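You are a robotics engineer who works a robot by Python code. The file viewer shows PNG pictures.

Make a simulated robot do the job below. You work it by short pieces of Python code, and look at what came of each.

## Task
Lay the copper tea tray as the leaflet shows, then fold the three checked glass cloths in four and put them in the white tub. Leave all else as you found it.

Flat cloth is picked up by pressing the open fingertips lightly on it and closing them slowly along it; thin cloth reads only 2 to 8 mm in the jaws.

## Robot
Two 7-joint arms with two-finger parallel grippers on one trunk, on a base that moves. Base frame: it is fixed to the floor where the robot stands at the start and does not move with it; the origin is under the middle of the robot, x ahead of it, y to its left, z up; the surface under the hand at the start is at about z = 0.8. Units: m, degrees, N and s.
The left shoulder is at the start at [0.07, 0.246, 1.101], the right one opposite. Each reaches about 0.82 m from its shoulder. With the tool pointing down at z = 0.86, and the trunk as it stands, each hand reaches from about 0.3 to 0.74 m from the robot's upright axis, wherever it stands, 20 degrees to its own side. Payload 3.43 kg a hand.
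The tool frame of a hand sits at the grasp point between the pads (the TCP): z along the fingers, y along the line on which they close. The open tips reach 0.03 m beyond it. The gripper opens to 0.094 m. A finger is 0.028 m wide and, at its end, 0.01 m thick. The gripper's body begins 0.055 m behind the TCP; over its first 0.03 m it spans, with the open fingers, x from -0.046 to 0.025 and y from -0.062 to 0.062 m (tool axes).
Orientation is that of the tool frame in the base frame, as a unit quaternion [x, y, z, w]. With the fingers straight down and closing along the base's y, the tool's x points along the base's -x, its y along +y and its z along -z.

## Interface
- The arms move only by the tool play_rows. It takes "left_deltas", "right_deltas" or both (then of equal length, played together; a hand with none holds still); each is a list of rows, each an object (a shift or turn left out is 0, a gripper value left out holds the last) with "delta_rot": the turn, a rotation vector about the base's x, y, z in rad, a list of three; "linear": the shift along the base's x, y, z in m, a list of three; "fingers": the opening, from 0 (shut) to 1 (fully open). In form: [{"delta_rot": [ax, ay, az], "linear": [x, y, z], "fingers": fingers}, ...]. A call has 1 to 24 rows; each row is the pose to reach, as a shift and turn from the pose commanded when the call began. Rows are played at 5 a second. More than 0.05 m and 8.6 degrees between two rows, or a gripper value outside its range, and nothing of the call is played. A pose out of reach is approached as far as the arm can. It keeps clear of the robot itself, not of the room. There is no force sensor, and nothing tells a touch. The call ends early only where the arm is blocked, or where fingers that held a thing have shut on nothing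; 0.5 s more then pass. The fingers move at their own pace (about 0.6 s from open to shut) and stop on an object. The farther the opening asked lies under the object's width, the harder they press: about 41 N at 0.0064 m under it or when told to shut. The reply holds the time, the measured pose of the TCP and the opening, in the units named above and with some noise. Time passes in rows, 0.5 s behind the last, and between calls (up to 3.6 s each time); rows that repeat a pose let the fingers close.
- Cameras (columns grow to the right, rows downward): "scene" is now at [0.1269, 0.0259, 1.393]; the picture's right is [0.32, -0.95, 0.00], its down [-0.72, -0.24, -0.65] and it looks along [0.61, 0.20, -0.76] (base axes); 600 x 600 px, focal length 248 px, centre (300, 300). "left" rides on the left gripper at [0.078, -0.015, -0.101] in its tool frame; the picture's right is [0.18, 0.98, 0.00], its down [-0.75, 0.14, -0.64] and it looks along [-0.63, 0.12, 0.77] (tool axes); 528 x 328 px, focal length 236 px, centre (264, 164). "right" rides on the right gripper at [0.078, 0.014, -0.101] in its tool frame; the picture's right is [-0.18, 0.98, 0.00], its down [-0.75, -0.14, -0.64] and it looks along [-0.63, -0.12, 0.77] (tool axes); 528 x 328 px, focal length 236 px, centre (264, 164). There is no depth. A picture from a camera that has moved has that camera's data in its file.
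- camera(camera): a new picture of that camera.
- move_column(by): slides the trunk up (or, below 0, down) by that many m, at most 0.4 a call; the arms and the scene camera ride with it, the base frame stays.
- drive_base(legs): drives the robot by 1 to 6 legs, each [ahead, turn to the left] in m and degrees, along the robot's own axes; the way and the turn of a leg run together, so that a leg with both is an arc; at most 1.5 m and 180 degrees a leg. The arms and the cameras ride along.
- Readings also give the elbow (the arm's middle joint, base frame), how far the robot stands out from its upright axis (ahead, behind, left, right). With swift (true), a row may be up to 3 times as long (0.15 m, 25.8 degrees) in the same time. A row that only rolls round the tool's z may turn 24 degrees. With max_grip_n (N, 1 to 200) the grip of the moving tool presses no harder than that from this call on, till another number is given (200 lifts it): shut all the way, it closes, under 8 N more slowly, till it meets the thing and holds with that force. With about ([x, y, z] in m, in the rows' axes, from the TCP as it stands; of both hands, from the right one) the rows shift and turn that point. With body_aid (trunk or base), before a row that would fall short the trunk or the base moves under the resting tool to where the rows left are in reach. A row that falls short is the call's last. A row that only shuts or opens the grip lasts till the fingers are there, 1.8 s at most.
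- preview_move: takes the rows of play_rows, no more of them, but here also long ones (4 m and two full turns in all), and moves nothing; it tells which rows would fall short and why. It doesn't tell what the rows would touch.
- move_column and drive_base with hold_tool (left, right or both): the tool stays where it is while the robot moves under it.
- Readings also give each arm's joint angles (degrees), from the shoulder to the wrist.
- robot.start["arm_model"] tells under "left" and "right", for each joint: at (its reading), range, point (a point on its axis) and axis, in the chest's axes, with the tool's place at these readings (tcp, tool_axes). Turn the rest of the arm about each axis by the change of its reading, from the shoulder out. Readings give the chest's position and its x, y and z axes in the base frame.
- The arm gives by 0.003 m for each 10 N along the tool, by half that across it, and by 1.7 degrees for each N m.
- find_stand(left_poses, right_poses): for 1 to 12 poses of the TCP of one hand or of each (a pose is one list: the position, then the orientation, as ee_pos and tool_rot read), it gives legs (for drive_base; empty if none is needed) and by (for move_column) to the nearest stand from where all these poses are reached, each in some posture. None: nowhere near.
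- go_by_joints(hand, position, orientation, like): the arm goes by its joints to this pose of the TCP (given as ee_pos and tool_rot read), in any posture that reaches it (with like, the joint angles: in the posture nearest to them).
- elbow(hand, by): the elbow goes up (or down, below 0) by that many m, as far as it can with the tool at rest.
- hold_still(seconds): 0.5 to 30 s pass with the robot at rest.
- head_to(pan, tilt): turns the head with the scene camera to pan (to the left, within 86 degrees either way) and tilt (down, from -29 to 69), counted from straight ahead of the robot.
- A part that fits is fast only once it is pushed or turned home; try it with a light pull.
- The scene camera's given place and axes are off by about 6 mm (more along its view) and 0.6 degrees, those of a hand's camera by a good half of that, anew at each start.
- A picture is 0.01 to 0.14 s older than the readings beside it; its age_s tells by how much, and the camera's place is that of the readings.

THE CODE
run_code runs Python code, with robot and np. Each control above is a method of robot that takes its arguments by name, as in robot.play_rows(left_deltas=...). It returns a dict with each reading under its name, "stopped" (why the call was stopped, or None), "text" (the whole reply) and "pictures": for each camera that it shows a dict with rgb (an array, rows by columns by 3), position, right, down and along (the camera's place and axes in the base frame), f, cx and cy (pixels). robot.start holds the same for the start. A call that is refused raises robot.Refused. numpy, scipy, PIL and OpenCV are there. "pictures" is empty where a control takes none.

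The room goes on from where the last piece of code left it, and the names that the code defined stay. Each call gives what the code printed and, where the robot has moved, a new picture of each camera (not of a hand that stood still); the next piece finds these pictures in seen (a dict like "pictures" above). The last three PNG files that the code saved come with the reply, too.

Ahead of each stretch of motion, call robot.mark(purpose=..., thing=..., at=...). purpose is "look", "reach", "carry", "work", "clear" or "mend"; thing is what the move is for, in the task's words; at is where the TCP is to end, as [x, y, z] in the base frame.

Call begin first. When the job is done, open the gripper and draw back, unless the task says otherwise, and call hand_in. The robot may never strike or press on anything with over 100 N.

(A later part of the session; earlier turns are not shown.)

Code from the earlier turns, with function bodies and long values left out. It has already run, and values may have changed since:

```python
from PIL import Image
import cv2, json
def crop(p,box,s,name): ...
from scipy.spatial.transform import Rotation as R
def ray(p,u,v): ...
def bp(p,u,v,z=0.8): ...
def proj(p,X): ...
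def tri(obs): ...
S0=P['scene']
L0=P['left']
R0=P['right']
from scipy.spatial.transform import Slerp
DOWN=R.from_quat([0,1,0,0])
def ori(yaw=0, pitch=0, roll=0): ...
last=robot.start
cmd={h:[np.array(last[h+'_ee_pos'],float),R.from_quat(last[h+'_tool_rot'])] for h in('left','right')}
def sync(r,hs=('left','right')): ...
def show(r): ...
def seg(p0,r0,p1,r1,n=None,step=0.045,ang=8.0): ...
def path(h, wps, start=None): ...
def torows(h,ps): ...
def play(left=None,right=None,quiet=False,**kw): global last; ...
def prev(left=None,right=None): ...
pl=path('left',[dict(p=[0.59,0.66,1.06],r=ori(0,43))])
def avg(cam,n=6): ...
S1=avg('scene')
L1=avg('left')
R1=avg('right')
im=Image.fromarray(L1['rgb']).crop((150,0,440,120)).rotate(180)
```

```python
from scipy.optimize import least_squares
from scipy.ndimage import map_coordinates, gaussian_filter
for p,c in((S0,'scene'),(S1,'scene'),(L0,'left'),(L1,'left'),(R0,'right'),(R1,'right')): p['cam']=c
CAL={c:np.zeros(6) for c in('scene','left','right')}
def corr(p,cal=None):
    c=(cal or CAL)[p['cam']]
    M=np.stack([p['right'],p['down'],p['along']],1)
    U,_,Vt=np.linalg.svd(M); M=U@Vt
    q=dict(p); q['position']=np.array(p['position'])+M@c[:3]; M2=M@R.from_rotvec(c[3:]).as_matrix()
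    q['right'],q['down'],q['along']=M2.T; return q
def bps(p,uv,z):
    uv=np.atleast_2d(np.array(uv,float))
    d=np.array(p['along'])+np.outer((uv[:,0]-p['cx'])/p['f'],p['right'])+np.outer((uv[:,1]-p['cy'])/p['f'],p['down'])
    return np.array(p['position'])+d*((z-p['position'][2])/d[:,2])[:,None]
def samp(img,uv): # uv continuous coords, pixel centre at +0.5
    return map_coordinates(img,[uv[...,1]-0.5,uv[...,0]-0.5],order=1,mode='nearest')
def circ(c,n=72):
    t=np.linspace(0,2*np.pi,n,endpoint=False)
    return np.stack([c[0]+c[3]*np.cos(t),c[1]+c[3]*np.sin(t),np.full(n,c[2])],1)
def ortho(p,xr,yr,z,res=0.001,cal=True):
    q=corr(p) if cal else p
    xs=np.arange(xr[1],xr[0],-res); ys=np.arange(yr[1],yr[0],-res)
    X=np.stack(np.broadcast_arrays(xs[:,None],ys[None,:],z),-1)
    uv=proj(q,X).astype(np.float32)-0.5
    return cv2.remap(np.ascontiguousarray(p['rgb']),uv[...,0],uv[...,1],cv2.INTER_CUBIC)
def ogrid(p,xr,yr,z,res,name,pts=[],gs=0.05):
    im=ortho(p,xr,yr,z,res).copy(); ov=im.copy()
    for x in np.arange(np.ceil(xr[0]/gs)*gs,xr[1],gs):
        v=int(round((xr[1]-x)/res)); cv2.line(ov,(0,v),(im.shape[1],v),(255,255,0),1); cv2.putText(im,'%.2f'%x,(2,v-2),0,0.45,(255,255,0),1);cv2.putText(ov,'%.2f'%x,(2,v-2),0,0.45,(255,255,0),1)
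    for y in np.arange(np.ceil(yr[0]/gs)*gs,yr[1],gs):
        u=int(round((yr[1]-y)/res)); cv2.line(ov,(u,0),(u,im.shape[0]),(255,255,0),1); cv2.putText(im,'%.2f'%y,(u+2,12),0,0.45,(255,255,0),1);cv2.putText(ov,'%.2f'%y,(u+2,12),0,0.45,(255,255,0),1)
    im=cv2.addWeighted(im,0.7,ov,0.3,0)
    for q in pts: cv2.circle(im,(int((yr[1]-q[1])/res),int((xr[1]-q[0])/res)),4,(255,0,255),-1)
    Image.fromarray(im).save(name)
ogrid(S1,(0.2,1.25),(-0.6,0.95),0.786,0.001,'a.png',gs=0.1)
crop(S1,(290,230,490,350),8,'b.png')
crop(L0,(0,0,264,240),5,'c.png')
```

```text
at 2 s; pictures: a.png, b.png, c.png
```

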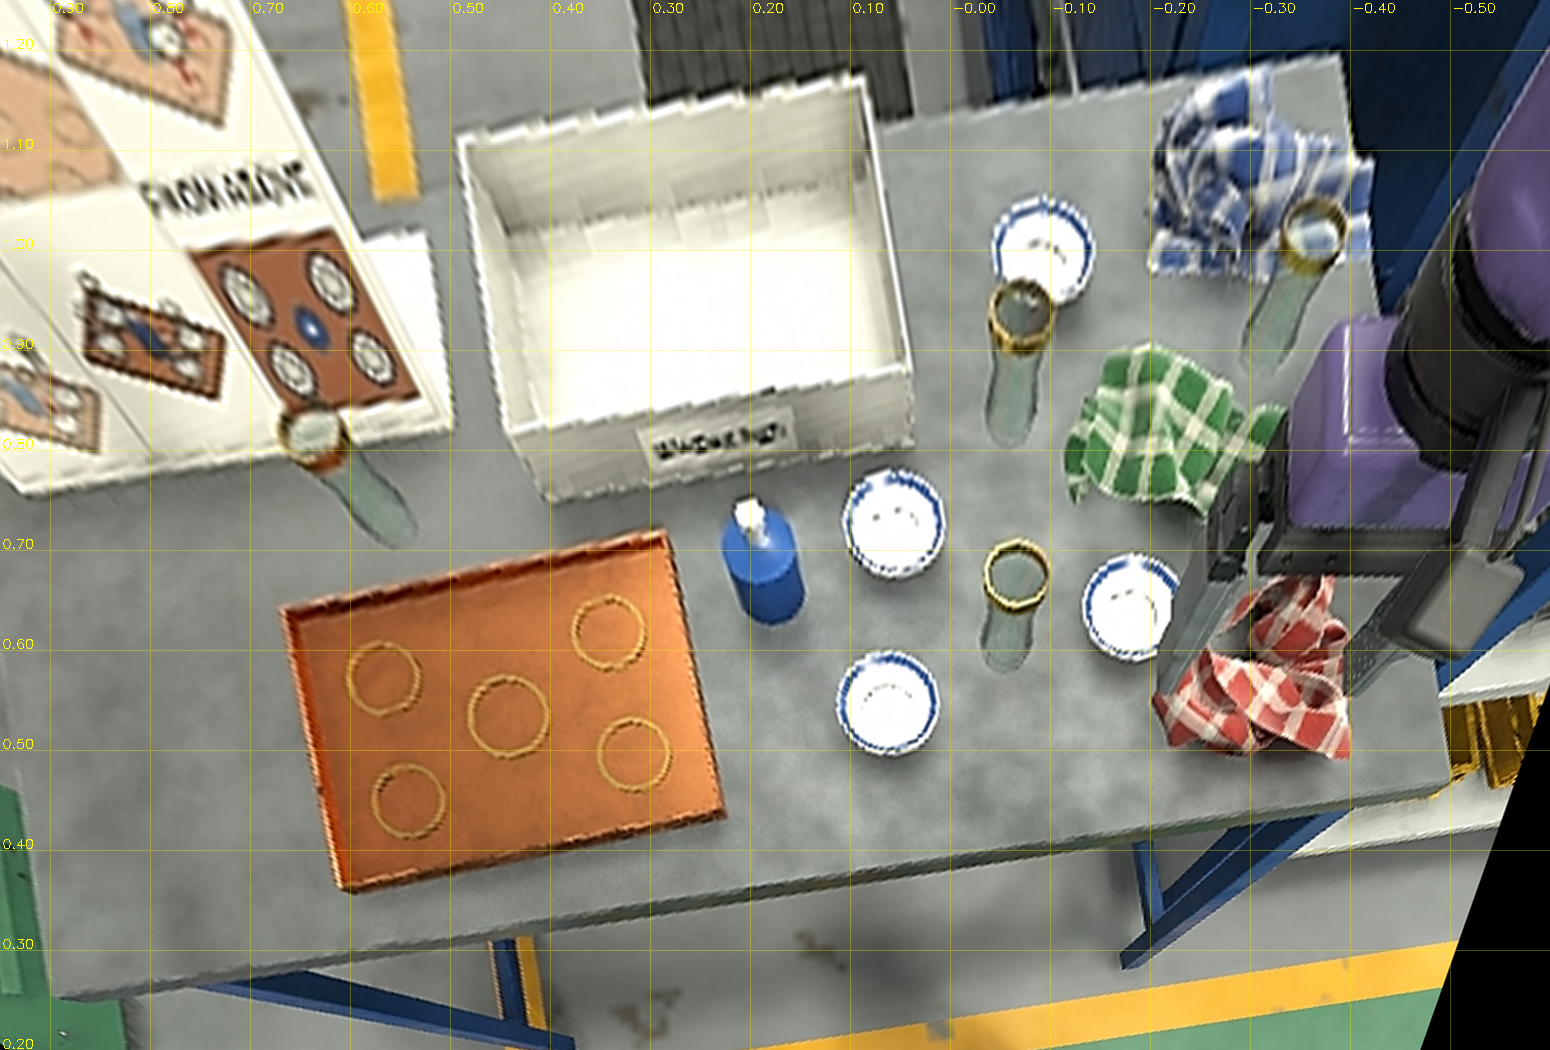

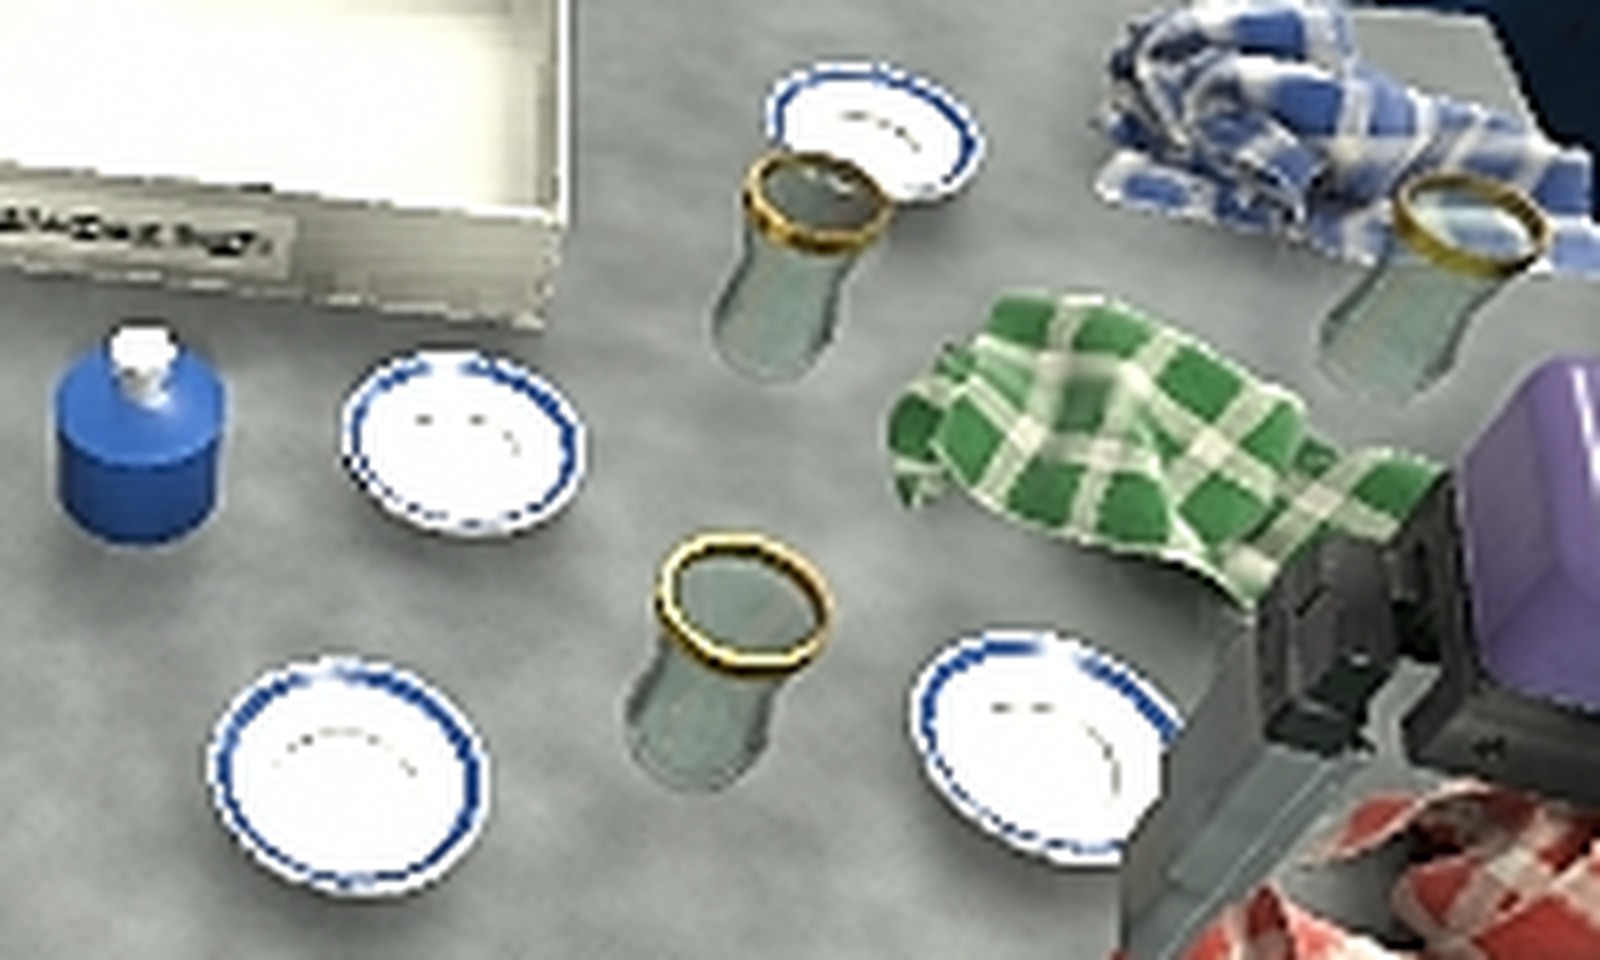

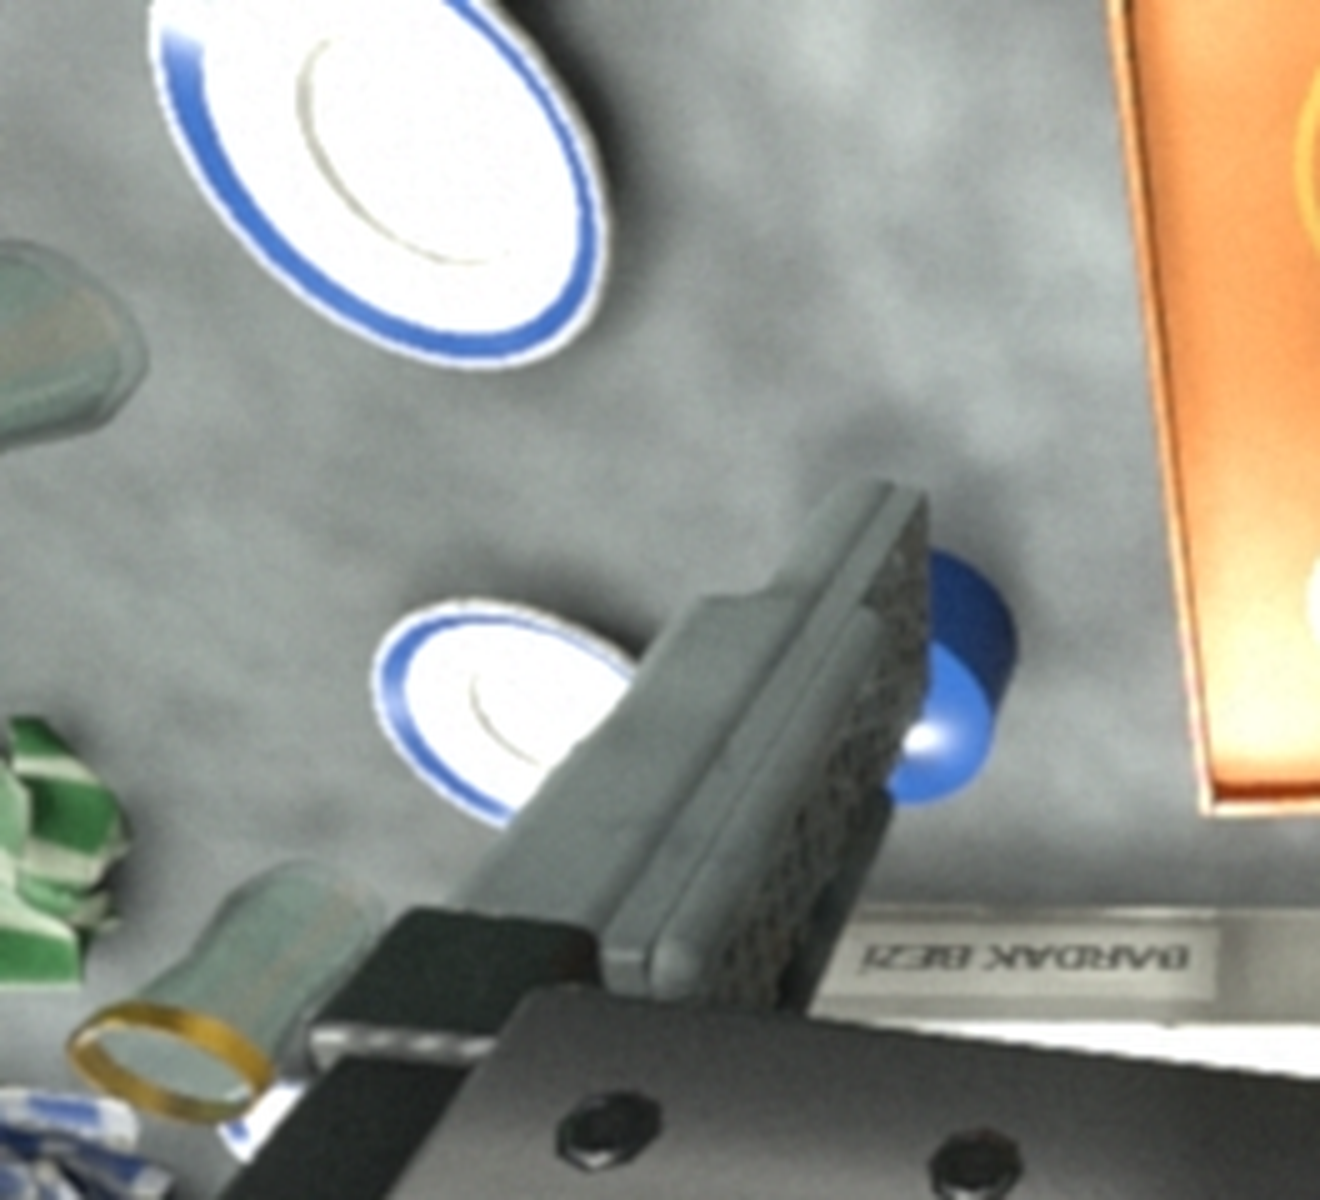

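```python
def edges(p,c,kind,w=4,n=72,cal=True,thr=None):
    q=corr(p) if cal else p
    X=circ(c,n); uv=proj(q,X); tn=np.roll(uv,-1,0)-np.roll(uv,1,0); nr=np.stack([tn[:,1],-tn[:,0]],1); nr/=np.linalg.norm(nr,axis=1)[:,None]
    if ((uv-uv.mean(0))*nr).sum()<0: nr=-nr
    s=np.arange(-w,w+0.01,0.1); G=uv[:,None]+nr[:,None]*s[None,:,None]
    im=p['rgb'].astype(float); H,W=im.shape[:2]; out=[]
    if kind=='saucer': f=samp(gaussian_filter(im[...,2],0.5),G)
    elif kind=='ring': f=samp(gaussian_filter(im[...,1],0.5),G)
    elif kind=='gold': f=samp(gaussian_filter((im[...,0]+im[...,1])/2-im[...,2],0.6),G)
    elif kind=='blue': f=samp(gaussian_filter(im[...,2]-im[...,0],0.5),G)
    for i in range(n):
        if not(2<uv[i,0]<W-2 and 2<uv[i,1]<H-2): continue
        a=f[i]
        if kind in('saucer','blue'):
            g=-np.gradient(a)*10; j=np.argmax(g)
            if g[j]<(thr or 18) or j<2 or j>len(s)-3: continue
            m=(abs(s-s[j])<1.2); t=(s[m]*np.maximum(g[m],0)).sum()/np.maximum(g[m],0).sum()
        else:
            a=a-np.linspace(a[0],a[-1],len(a)); j=np.argmax(a)
            if a[j]<(thr or 12): continue
            ww=np.maximum(a-a[j]*0.4,0); t=(s*ww).sum()/ww.sum()
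        out.append(uv[i]+nr[i]*t)
    return np.array(out).reshape(-1,2)
def cres(q,uv,c):
    X=bps(q,uv,c[2]); d=X[:,:2]-c[:2]; Y=X.copy(); u=d/np.linalg.norm(d,axis=1)[:,None]; Y[:,:2]=c[:2]+u*c[3]
    T=Y.copy(); T[:,0]-=u[:,1]*1e-3; T[:,1]+=u[:,0]*1e-3
    a=proj(q,Y); t=proj(q,T)-a; t/=np.linalg.norm(t,axis=1)[:,None]
    e=uv-a; return e[:,0]*t[:,1]-e[:,1]*t[:,0]
def fit1(p,c,kind,ws=(7,4,2.5),fixr=False):
    c=np.array(c,float); q=corr(p)
    for w in ws:
        uv=edges(p,c,kind,w)
        if len(uv)<8: return c,uv
        if fixr: s=least_squares(lambda x:cres(q,uv,np.array([x[0],x[1],c[2],c[3]])),c[:2],loss='cauchy',f_scale=0.5); c[:2]=s.x
        else: s=least_squares(lambda x:cres(q,uv,np.array([x[0],x[1],c[2],x[2]])),c[[0,1,3]],loss='cauchy',f_scale=0.5); c[[0,1,3]]=s.x
    uv=uv[abs(cres(q,uv,c))<1.0]
    return c,uv
C0=dict(rC=(0.532,0.44,0.788,0.039),rFL=(0.571,0.566,0.788,0.036),rFR=(0.617,0.34,0.788,0.036),rNL=(0.448,0.541,0.788,0.036),rNR=(0.495,0.315,0.788,0.036),
 s1=(0.533,0.061,0.805,0.049),s2=(0.707,0.055,0.805,0.049),s3=(0.626,-0.176,0.805,0.049),s4=(0.972,-0.089,0.805,0.049))
OBS=[]
for nm,p,ks in(('S',S1,list(C0)),('L',L0,['rC','rFL','rFR','rNL','rNR','s1','s2']),('R',R1,['s1','s3'])):
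    for k in ks:
        c,uv=fit1(p,C0[k],'ring' if k[0]=='r' else 'saucer'); print(nm,k,c,len(uv)); OBS.append((p,k,uv))
```

```text
S rC [0.5334 0.441  0.788  0.0383] 72
S rFL [0.5714 0.566  0.788  0.034 ] 72
S rFR [0.6182 0.3418 0.788  0.0342] 70
S rNL [0.4489 0.5407 0.788  0.0342] 71
S rNR [0.4958 0.3163 0.788  0.0341] 72
S s1 [0.5298 0.0651 0.805  0.0451] 49
S s2 [0.7084 0.055  0.805  0.0507] 58
S s3 [ 0.6269 -0.1775  0.805   0.0508] 48
S s4 [ 0.9683 -0.0885  0.805   0.0404] 51
L rC [0.5348 0.4398 0.788  0.0392] 70
L rFL [0.5727 0.5679 0.788  0.0351] 72
L rFR [0.622  0.3387 0.788  0.0351] 62
L rNL [0.4477 0.5405 0.788  0.035 ] 57
L rNR [0.4967 0.3119 0.788  0.0351] 66
L s1 [0.5406 0.0547 0.805  0.0505] 50
L s2 [0.7197 0.0517 0.805  0.0527] 40
R s1 [0.5367 0.0704 0.805  0.0446] 45
R s3 [ 0.6338 -0.1622  0.805   0.0499] 71
at 2 s; pictures: none, as the robot has not moved
```

```python
def sedge(p,c):
    # outer edge of a saucer: blob of white or blue
    q=corr(p); im=p['rgb'].astype(float); H,W=im.shape[:2]
    X=circ(c,90); uv=proj(q,X); tn=np.roll(uv,-1,0)-np.roll(uv,1,0); nr=np.stack([tn[:,1],-tn[:,0]],1); nr/=np.linalg.norm(nr,axis=1)[:,None]
    if ((uv-uv.mean(0))*nr).sum()<0: nr=-nr
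    w=max(4,0.22*np.linalg.norm(uv-uv.mean(0),axis=1).mean()); s=np.arange(-w,w+.01,0.1)
    G=uv[:,None]+nr[:,None]*s[None,:,None]; f=samp(gaussian_filter(im[...,2],0.4),G); out=[]
    for i in range(len(uv)):
        if not(w<uv[i,0]<W-w and w<uv[i,1]<H-w): continue
        a=f[i]; js=np.where(a>200)[0]
        if len(js)==0 or js[-1]>len(s)-22: continue
        j=js[-1]; bg=a[min(j+25,len(a)-1)]; top=a[max(0,j-15):j+1].max(); th=(bg+top)/2
        if top-bg<50: continue
        k=np.where(a>th)[0]; k=k[k<j+22][-1]; out.append(uv[i]+nr[i]*s[k])
    return np.array(out).reshape(-1,2)
def fits(p,c,fixr=False):
    c=np.array(c,float);q=corr(p)
    for it in range(4):
        uv=sedge(p,c)
        if len(uv)<10: return c,uv
        if fixr: s=least_squares(lambda x:cres(q,uv,np.array([x[0],x[1],c[2],c[3]])),c[:2],loss='cauchy',f_scale=0.5); c[:2]=s.x
        else: s=least_squares(lambda x:cres(q,uv,np.array([x[0],x[1],c[2],x[2]])),c[[0,1,3]],loss='cauchy',f_scale=0.5); c[[0,1,3]]=s.x
    return c,uv[abs(cres(q,uv,c))<1]
OBS=[o for o in OBS if o[1][0]=='r']
for nm,p,ks in(('S',S1,['s1','s2','s3','s4']),('L',L0,['s1','s2']),('R',R1,['s1','s3'])):
    for k in ks:
        c0=np.array(C0[k]); c0[3]=0.051
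        if nm=='R': c0[:2]+=[0.007,0.012]
        c,uv=fits(p,c0); print(nm,k,c,len(uv)); OBS.append((p,k,uv))
def grp(k): return {'r':'ring','s':'sau','g':'gl','t':'sauT','h':'glT'}[k[0]]
def BA(OBS,C,verbose=True):
    ks=sorted({o[1] for o in OBS}); gs=sorted({grp(k) for k in ks}); rk=lambda k:'rC' if k=='rC' else {'sauT':'sau','glT':'gl'}.get(grp(k),grp(k)); rs=sorted({rk(k) for k in ks})
    cams=list(CAL)
    x0=np.concatenate([np.concatenate([CAL[c] for c in cams]),np.concatenate([C[k][:2] for k in ks]),[np.mean([C[k][2] for k in ks if grp(k)==g]) for g in gs],[np.mean([C[k][3] for k in ks if rk(k)==g]) for g in rs]])
    def un(x):
        cal={c:x[6*i:6*i+6] for i,c in enumerate(cams)}; o=18+2*len(ks)
        return cal,{k:np.array([x[18+2*i],x[19+2*i],x[o+gs.index(grp(k))],x[o+len(gs)+rs.index(rk(k))]]) for i,k in enumerate(ks)}
    def f(x):
        cal,cs=un(x); out=[]; qs={}
        for p,k,uv in OBS:
            if len(uv)<8: continue
            if id(p) not in qs: qs[id(p)]=corr(p,cal)
            out.append(cres(qs[id(p)],uv,cs[k])/0.4*np.sqrt(6/len(uv)))
        for c in cams:
            s=1 if c=='scene' else 0.55
            out.append(cal[c]/(s*np.array([.004,.004,.006,.007,.007,.007])))
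        return np.concatenate(out)
    s=least_squares(f,x0,x_scale=1e-3); cal,cs=un(s.x)
    sd=np.sqrt(np.diag(np.linalg.inv(s.jac.T@s.jac))); _,sds=un(sd)
    if verbose:
        print('cost',s.cost)
        for c in cams: print(c,cal[c][:3]*1e3,np.degrees(cal[c][3:]))
        for k in ks: print(k,cs[k],'sd',sds[k]*1e3)
    return cal,cs
C={k:np.array(v) for k,v in C0.items()}
cal,cs=BA(OBS,C)
```

```text
S s1 [0.5343 0.0612 0.805  0.0499] 84
S s2 [0.7085 0.0549 0.805  0.0499] 82
S s3 [ 0.627  -0.1777  0.805   0.0503] 63
S s4 [ 0.9729 -0.0897  0.805   0.05  ] 63
L s1 [0.5406 0.0547 0.805  0.0505] 59
L s2 [0.7195 0.0514 0.805  0.0525] 50
R s1 [0.5412 0.0752 0.805  0.0499] 73
R s3 [ 0.6338 -0.1622  0.805   0.0496] 84
cost 19.394147675726334
scene [ 0.4086 -4.1052 10.9453] [ 0.1552 -0.2575 -0.1452]
left [ 1.1919 -1.2508  0.0356] [0.2302 0.0559 0.1765]
right [-1.5875  0.424  -2.5325] [-0.0451 -0.1295 -0.0845]
rC [0.5265 0.431  0.808  0.0369] sd [2.7163 3.4704 4.0263 0.4129]
rFL [0.5624 0.5513 0.808  0.0329] sd [3.0618 4.595  4.0263 0.3312]
rFR [0.608  0.3358 0.808  0.0329] sd [3.1749 2.79   4.0263 0.3312]
rNL [0.4449 0.5262 0.808  0.0329] sd [2.4728 4.2992 4.0263 0.3312]
rNR [0.4906 0.3108 0.808  0.0329] sd [2.4443 2.5416 4.0263 0.3312]
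s1 [0.5327 0.066  0.8183 0.0483] sd [2.5903 1.7682 3.7553 0.4056]
s2 [0.7019 0.0615 0.8183 0.0483] sd [3.6939 1.9576 3.7553 0.4056]
s3 [ 0.623  -0.1642  0.8183  0.0483] sd [3.2614 2.6471 3.7553 0.4056]
s4 [ 0.9587 -0.0779  0.8183  0.0483] sd [6.099  2.8311 3.7553 0.4056]
at 2 s; pictures: none, as the robot has not moved
```

```python
def pic(cam,n=3):
    p=avg(cam,n); p['cam']=cam; return p
robot.mark(purpose='reach',thing='sugar pot',at=[0.64,0.176,0.96])
r=play(left=path('left',[dict(p=[0.56,0.42,1.0],r=ori(0,8))]))
L2=pic('left')
r=play(left=path('left',[dict(p=[0.63,0.176,0.96],r=ori(0,0))]))
L3=pic('left'); S2=pic('scene')
crop(L2,(0,0,528,328),2,'a.png');crop(L3,(0,0,528,328),2,'b.png')
```

```text
t 4.4 stopped None
  left [0.5598, 0.4201, 0.9998] err [-0.0002  0.0001 -0.0002] 0.3deg w 0.0941 J [147.3, 45.4, 17.6, 84.6, -29.3, -78.2, 31.2] el [0.207, 0.446, 1.262]
  right [0.3942, -0.1571, 1.0762] err [0.     0.0003 0.    ] 0.0deg w 0.0941 J [150.7, 43.3, 53.6, 117.9, 100.2, 99.5, -152.7] el [0.197, -0.428, 1.29]
t 6.2 stopped None
  left [0.6294, 0.176, 0.9603] err [-0.0006 -0.      0.0003] 0.2deg w 0.0941 J [123.1, 11.1, 32.0, 62.0, -10.1, -84.2, 47.4] el [0.324, 0.287, 1.236]
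  right [0.3941, -0.1571, 1.0763] err [-0.0001  0.0003  0.0001] 0.0deg w 0.0941 J [150.7, 43.3, 53.6, 117.9, 100.3, 99.5, -152.8] el [0.196, -0.428, 1.289]
at 6 s; pictures: scene, left, a.png, b.png
```

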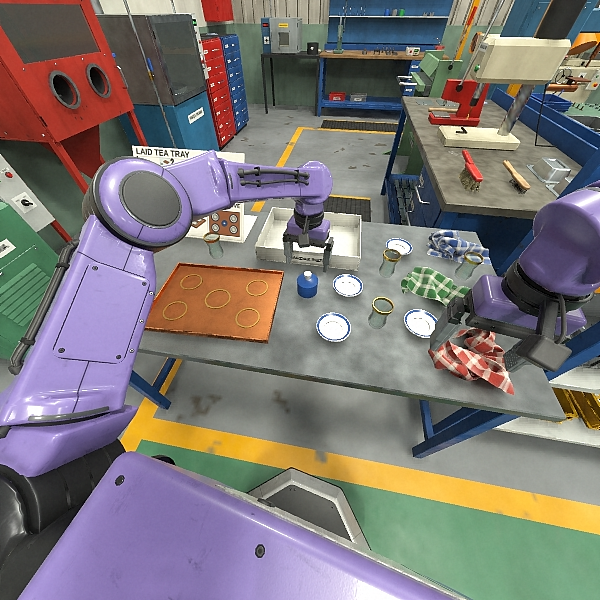

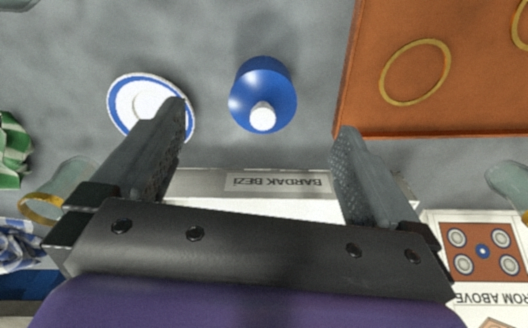

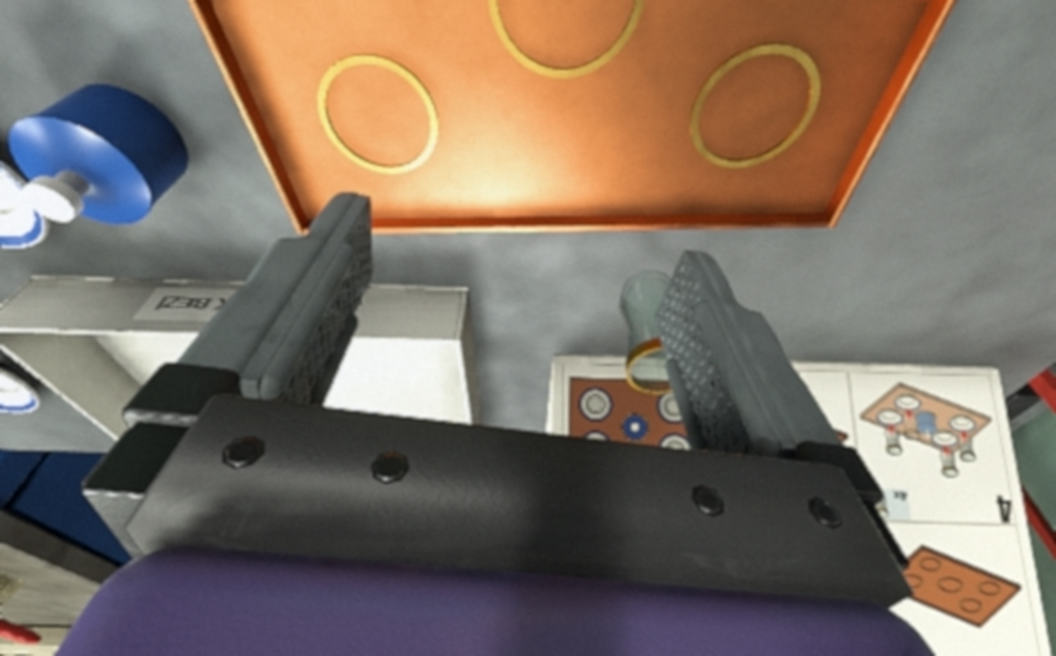

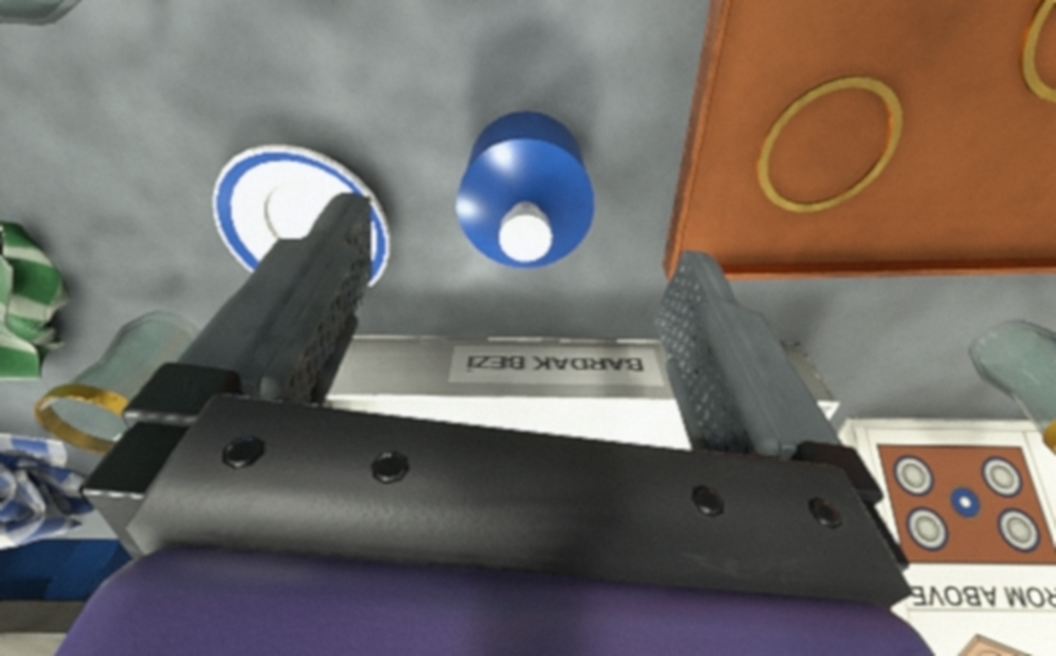

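```python
CAL={c:np.zeros(7) for c in('scene','left','right')}
def corr(p,cal=None):
    c=(cal or CAL)[p['cam']]
    M=np.stack([p['right'],p['down'],p['along']],1)
    U,_,Vt=np.linalg.svd(M); M=U@Vt
    q=dict(p); q['position']=np.array(p['position'])+M@c[:3]; M2=M@R.from_rotvec(c[3:6]).as_matrix()
    q['right'],q['down'],q['along']=M2.T; q['k1']=c[6]; return q
def undist(p,uv):
    uv=np.atleast_2d(np.array(uv,float)); a=(uv-[p['cx'],p['cy']])/p['f']
    return a*(1+p.get('k1',0)*(a**2).sum(-1,keepdims=True))
def dirs(p,uv):
    a=undist(p,uv); return np.array(p['along'])+np.outer(a[:,0],p['right'])+np.outer(a[:,1],p['down'])
def bps(p,uv,z):
    d=dirs(p,uv); return np.array(p['position'])+d*((z-p['position'][2])/d[:,2])[:,None]
def ray(p,u,v):
    d=dirs(p,[u,v])[0]; return np.array(p['position']),d/np.linalg.norm(d)
def proj(p,X):
    d=np.asarray(X)-np.array(p['position']); z=d@np.array(p['along'])
    b=np.stack([(d@np.array(p['right']))/z,(d@np.array(p['down']))/z],-1); a=b; k=p.get('k1',0)
    if k:
        for i in range(8): a=b/(1+k*np.minimum((a**2).sum(-1,keepdims=True),4))
    return a*p['f']+[p['cx'],p['cy']]
def BA(OBS,C,verbose=True,ksd=0.03):
    ks=sorted({o[1] for o in OBS}); gs=sorted({grp(k) for k in ks}); rk=lambda k:'rC' if k=='rC' else {'sauT':'sau','glT':'gl'}.get(grp(k),grp(k)); rs=sorted({rk(k) for k in ks})
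    cams=list(CAL);N=21
    x0=np.concatenate([np.concatenate([CAL[c] for c in cams]),np.concatenate([C[k][:2] for k in ks]),[np.mean([C[k][2] for k in ks if grp(k)==g]) for g in gs],[np.mean([C[k][3] for k in ks if rk(k)==g]) for g in rs]])
    def un(x):
        cal={c:x[7*i:7*i+7] for i,c in enumerate(cams)}; o=N+2*len(ks)
        return cal,{k:np.array([x[N+2*i],x[N+1+2*i],x[o+gs.index(grp(k))],x[o+len(gs)+rs.index(rk(k))]]) for i,k in enumerate(ks)}
    def f(x):
        cal,cs=un(x); out=[]; qs={}
        for p,k,uv in OBS:
            if len(uv)<8: continue
            if id(p) not in qs: qs[id(p)]=corr(p,cal)
            out.append(cres(qs[id(p)],uv,cs[k])/0.4*np.sqrt(6/len(uv)))
        for c in cams:
            s=1 if c=='scene' else 0.55
            out.append(cal[c]/np.r_[s*np.array([.004,.004,.006,.007,.007,.007]),ksd])
        return np.concatenate(out)
    s=least_squares(f,x0,x_scale=1e-3); cal,cs=un(s.x)
    sd=np.sqrt(np.diag(np.linalg.inv(s.jac.T@s.jac))); _,sds=un(sd)
    if verbose:
        print('cost',s.cost,'nobs',len(OBS))
        for c in cams: print(c,cal[c][:3]*1e3,np.degrees(cal[c][3:6]),cal[c][6])
        for k in ks: print(k,cs[k],'sd',sds[k]*1e3)
    return cal,cs
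for nm,p,ks in(('L2',L2,['rC','rFL','rFR']),('L3',L3,['rFR','rC'])):
    for k in ks:
        c,uv=fit1(p,C0[k],'ring',ws=(8,6,5)); print(nm,k,c,len(uv)); OBS.append((p,k,uv))
c,uv=fits(L3,(0.716,0.052,0.805,0.051)); print(c,len(uv)); OBS.append((L3,'s2',uv))
cal,cs=BA(OBS,C,ksd=1e-5)
cal,cs=BA(OBS,C)
```

```text
L2 rC [0.5324 0.4313 0.788  0.0398] 33
L2 rFL [0.5709 0.5605 0.788  0.0354] 72
L2 rFR [0.6208 0.329  0.788  0.0355] 72
L3 rFR [0.6148 0.3484 0.788  0.0356] 72
L3 rC [0.532 0.44  0.788 0.039] 1
[0.7138 0.0539 0.805  0.0511] 64
cost 23.19047463490738 nobs 24
scene [ 0.5626 -4.1836 11.1911] [ 0.096  -0.2647 -0.1996] -6.436546180452815e-09
left [ 1.5262 -1.3683  1.3739] [0.3238 0.0797 0.0918] 1.3419519460444588e-08
right [-1.8756  0.2487 -1.3227] [-0.0396 -0.1619 -0.1223] 2.4493290499062333e-09
rC [0.5265 0.4313 0.8064 0.0369] sd [2.0388 1.7735 1.6462 0.1632]
rFL [0.5621 0.5516 0.8064 0.0329] sd [2.1419 1.8329 1.6462 0.0859]
rFR [0.6082 0.3361 0.8064 0.0329] sd [1.9952 1.766  1.6462 0.0859]
rNL [0.4448 0.5266 0.8064 0.0329] sd [2.0945 1.888  1.6462 0.0859]
rNR [0.4908 0.3111 0.8064 0.0329] sd [1.956  1.7675 1.6462 0.0859]
s1 [0.5336 0.0657 0.8163 0.0484] sd [1.8947 1.6865 2.0935 0.2169]
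s2 [0.703  0.0616 0.8163 0.0484] sd [2.1127 1.6733 2.0935 0.2169]
s3 [ 0.6243 -0.1649  0.8163  0.0484] sd [2.0582 1.9548 2.0935 0.2169]
s4 [ 0.9604 -0.078   0.8163  0.0484] sd [3.6472 2.3881 2.0935 0.2169]
cost 22.87292168817227 nobs 24
scene [ 0.8222 -4.3565  9.9582] [ 0.0847 -0.2865 -0.1975] -0.008226299194645586
left [ 1.6088 -1.3456  1.3947] [0.3242 0.0776 0.0913] 0.0004678429653271312
right [-1.8562  0.1853 -0.9784] [-0.049  -0.1682 -0.1304] 0.0017052954376455527
rC [0.5265 0.4314 0.8064 0.0369] sd [2.1053 1.79   1.7009 0.1636]
rFL [0.5621 0.5517 0.8064 0.0329] sd [2.2125 1.85   1.7009 0.0929]
rFR [0.6082 0.3362 0.8064 0.0329] sd [2.0572 1.7801 1.7009 0.0929]
rNL [0.4447 0.5266 0.8064 0.0329] sd [2.1581 1.912  1.7009 0.0929]
rNR [0.4907 0.3112 0.8064 0.0329] sd [2.0168 1.7843 1.7009 0.0929]
s1 [0.5336 0.0657 0.8163 0.0484] sd [1.9425 1.6964 2.2094 0.2203]
s2 [0.7031 0.0616 0.8163 0.0484] sd [2.1586 1.6822 2.2094 0.2203]
s3 [ 0.6244 -0.1649  0.8163  0.0484] sd [2.0715 1.9887 2.2094 0.2203]
s4 [ 0.9602 -0.0777  0.8163  0.0484] sd [3.6788 2.4426 2.2094 0.2203]
at 6 s; pictures: none, as the robot has not moved
```

```python
cal,cs=BA(OBS,C,False,ksd=1e-5)
for c in CAL: CAL[c]=cal[c].copy(); CAL[c][6]=0
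C.update(cs)
print('knob',tri([(corr(L3),262.7,118.5),(corr(L2),24.5,101),(corr(R1),240+1487/6,60+672/6),(corr(S1),290+142/8,230+347/8)]))
def over(p,circles,box,s,pts=[]):
    q=corr(p); im=np.array(Image.fromarray(p['rgb']).crop(box).resize((int((box[2]-box[0])*s),int((box[3]-box[1])*s)),Image.LANCZOS))
    for c in circles:
        for u in (proj(q,circ(c,48))-box[:2])*s: cv2.circle(im,(int(u[0]),int(u[1])),1,(255,0,255),-1)
    for X in pts:
        u=(proj(q,X)-box[:2])*s; cv2.circle(im,(int(u[0]),int(u[1])),3,(255,0,0),-1)
    return im
def hcat(ims,name):
    H=max(i.shape[0] for i in ims); Image.fromarray(np.hstack([np.pad(i,((0,H-i.shape[0]),(0,4),(0,0))) for i in ims])).save(name)
cc=[(0.6445,0.1795,0.80,0.0325),(0.6445,0.1795,0.847,0.0325)]
hcat([over(L3,cc,(215,45,310,145),5),over(L2,cc,(0,30,100,125),5),over(R1,cc,(430,120,510,190),6),over(S2,cc,(290,265,325,302),10)],'a.png')
print('g2',tri([(corr(S1),290+817/8,230+195/8),(corr(L0),170/5,1068/5)]))
print('g1',tri([(corr(S1),290+744/8,230+600/8),(corr(R1),240+683/6,60+648/6)]))
```

```text
knob (array([0.6518, 0.1801, 0.8746]), [0.0007401549629860969, 0.0005905614563805115, 0.001274959609017657, 0.0012133839770556867])
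g2 (array([ 0.8161, -0.0479,  0.8799]), [0.0005918094634812129, 0.0005918094634812249])
g1 (array([ 0.6022, -0.0458,  0.8734]), [0.0006506548321942404, 0.0006506548321941792])
at 6 s; pictures: a.png
```

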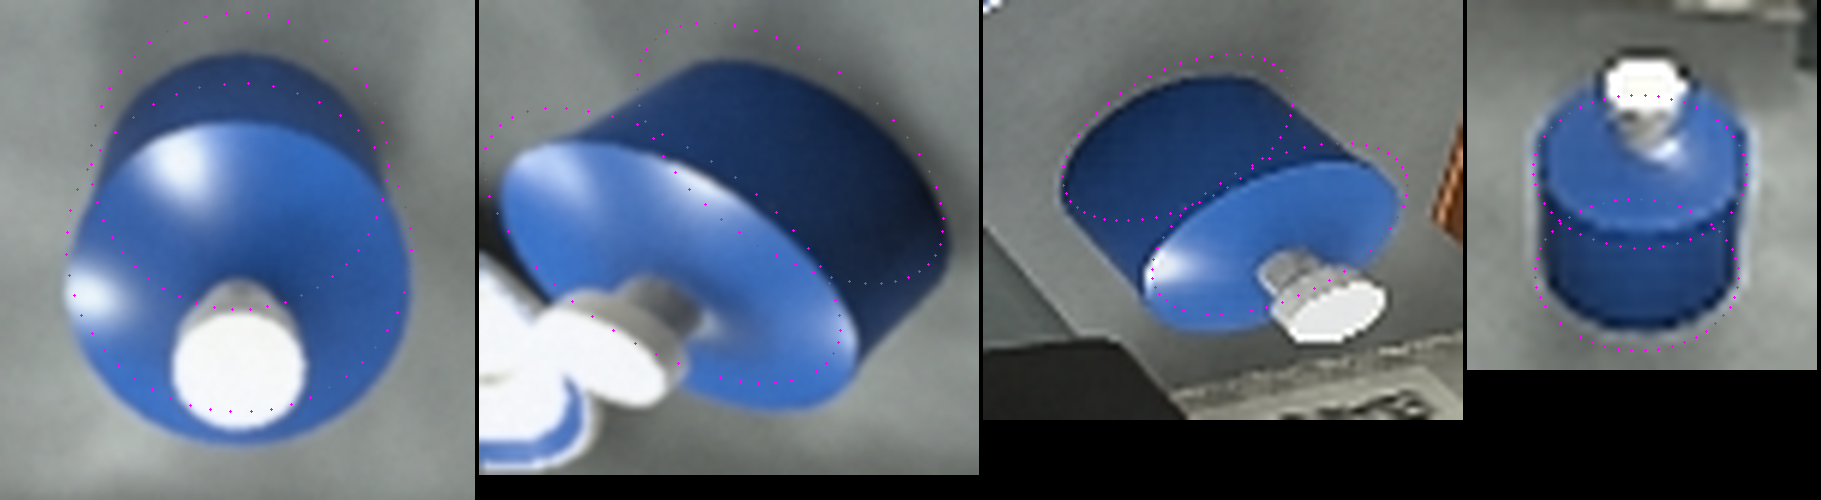

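```python
robot.mark(purpose='reach',thing='sugar pot',at=[0.6518,0.180,0.839])
r=play(left=path('left',[dict(p=[0.650,0.180,0.92]),dict(p=[0.6518,0.180,0.875]),dict(p=[0.6518,0.180,0.85]),dict(p=[0.6518,0.180,0.839])]))
r=play(left=path('left',[dict(g=0.5,n=1)]),max_grip_n=15)
L4=pic('left',1)
```

```text
t 7.7 stopped None
  left [0.6516, 0.1797, 0.8393] err [-0.0002 -0.0003  0.0003] 0.1deg w 0.0941 J [106.3, 8.0, 31.2, 51.0, -15.6, -74.7, 41.3] el [0.354, 0.271, 1.157]
  right [0.3942, -0.1575, 1.0761] err [ 0.     -0.0001 -0.0001] 0.0deg w 0.0941 J [150.7, 43.4, 53.6, 117.9, 100.2, 99.4, -152.7] el [0.197, -0.428, 1.29]
t 10.0 stopped None
  left [0.6515, 0.1798, 0.8393] err [-0.0003 -0.0002  0.0003] 0.1deg w 0.0655 J [106.3, 8.0, 31.2, 51.0, -15.5, -74.7, 41.3] el [0.354, 0.271, 1.157]
  right [0.3943, -0.1576, 1.0761] err [ 0.0001 -0.0002 -0.0001] 0.0deg w 0.0941 J [150.6, 43.4, 53.6, 117.9, 100.2, 99.4, -152.7] el [0.197, -0.428, 1.29]
at 10 s; pictures: scene, left
```

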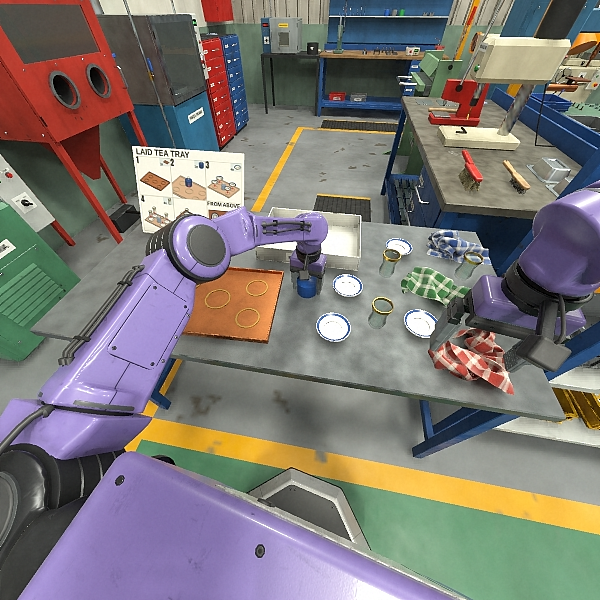

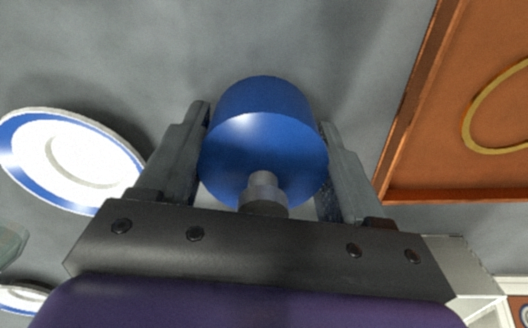

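```python
L4=pic('left',4)
def smooth(h,wps,start=None,step=0.04,ang=7.5,ease=True,g=None):
    # flowing path through waypoints (p,r): corners rounded, slow at the end
    p,r=start or cmd[h]; ps=[np.array(p,float)];rs=[r]
    for w in wps: ps.append(np.array(w[0],float)); rs.append(w[1] if len(w)>1 and w[1] is not None else rs[-1])
    D=[0]
    for i in range(1,len(ps)): D.append(D[-1]+max(np.linalg.norm(ps[i]-ps[i-1])/step,(rs[i]*rs[i-1].inv()).magnitude()*57.3/ang,1e-3))
    D=np.array(D); sl=Slerp(D,R.concatenate(rs)); ps=np.array(ps); T=D[-1]
    if ease and T>1.0:
        n=int(np.ceil(T+0.9)); sp=np.ones(n); sp[-1]=0.4; sp[0]=min(sp[0],0.7)
        while sp.sum()<T: n+=1; sp=np.ones(n); sp[-1]=0.4; sp[0]=0.7
        ts=np.cumsum(sp)/sp.sum()*T
    else: n=max(1,int(np.ceil(T))); ts=np.arange(1,n+1)*T/n
    out=[]
    for i,t in enumerate(ts):
        t=min(t,T); w=min(0.6,t,T-t); tt=np.linspace(t-w,t+w,7)
        q=np.array([np.interp(tt,D,ps[:,k]).mean() for k in range(3)])
        out.append((q,sl(t),g))
    return out
robot.mark(purpose='carry',thing='sugar pot',at=[0.5265,0.4313,0.844])
r=play(left=smooth('left',[([0.648,0.187,0.895],),([0.535,0.415,0.895],),([0.5265,0.4313,0.865],)]))
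L5=pic('left')
crop(L4,(0,80,200,240),7,'a.png')
hcat([over(L5,[C[k] for k in('rC','rFL','rFR')],(0,0,528,328),3)],'b.png')
```

```text
t 12.7 stopped None
  left [0.5261, 0.431, 0.8648] err [-0.0004 -0.0003 -0.0002] 0.3deg w 0.0655 J [134.3, 46.5, 13.8, 87.1, -34.4, -66.6, 27.1] el [0.236, 0.451, 1.224]
  right [0.3944, -0.1573, 1.0761] err [ 0.0002  0.0001 -0.0001] 0.0deg w 0.0941 J [150.6, 43.4, 53.6, 118.0, 100.2, 99.3, -152.6] el [0.197, -0.428, 1.29]
at 13 s; pictures: scene, left, a.png, b.png
```

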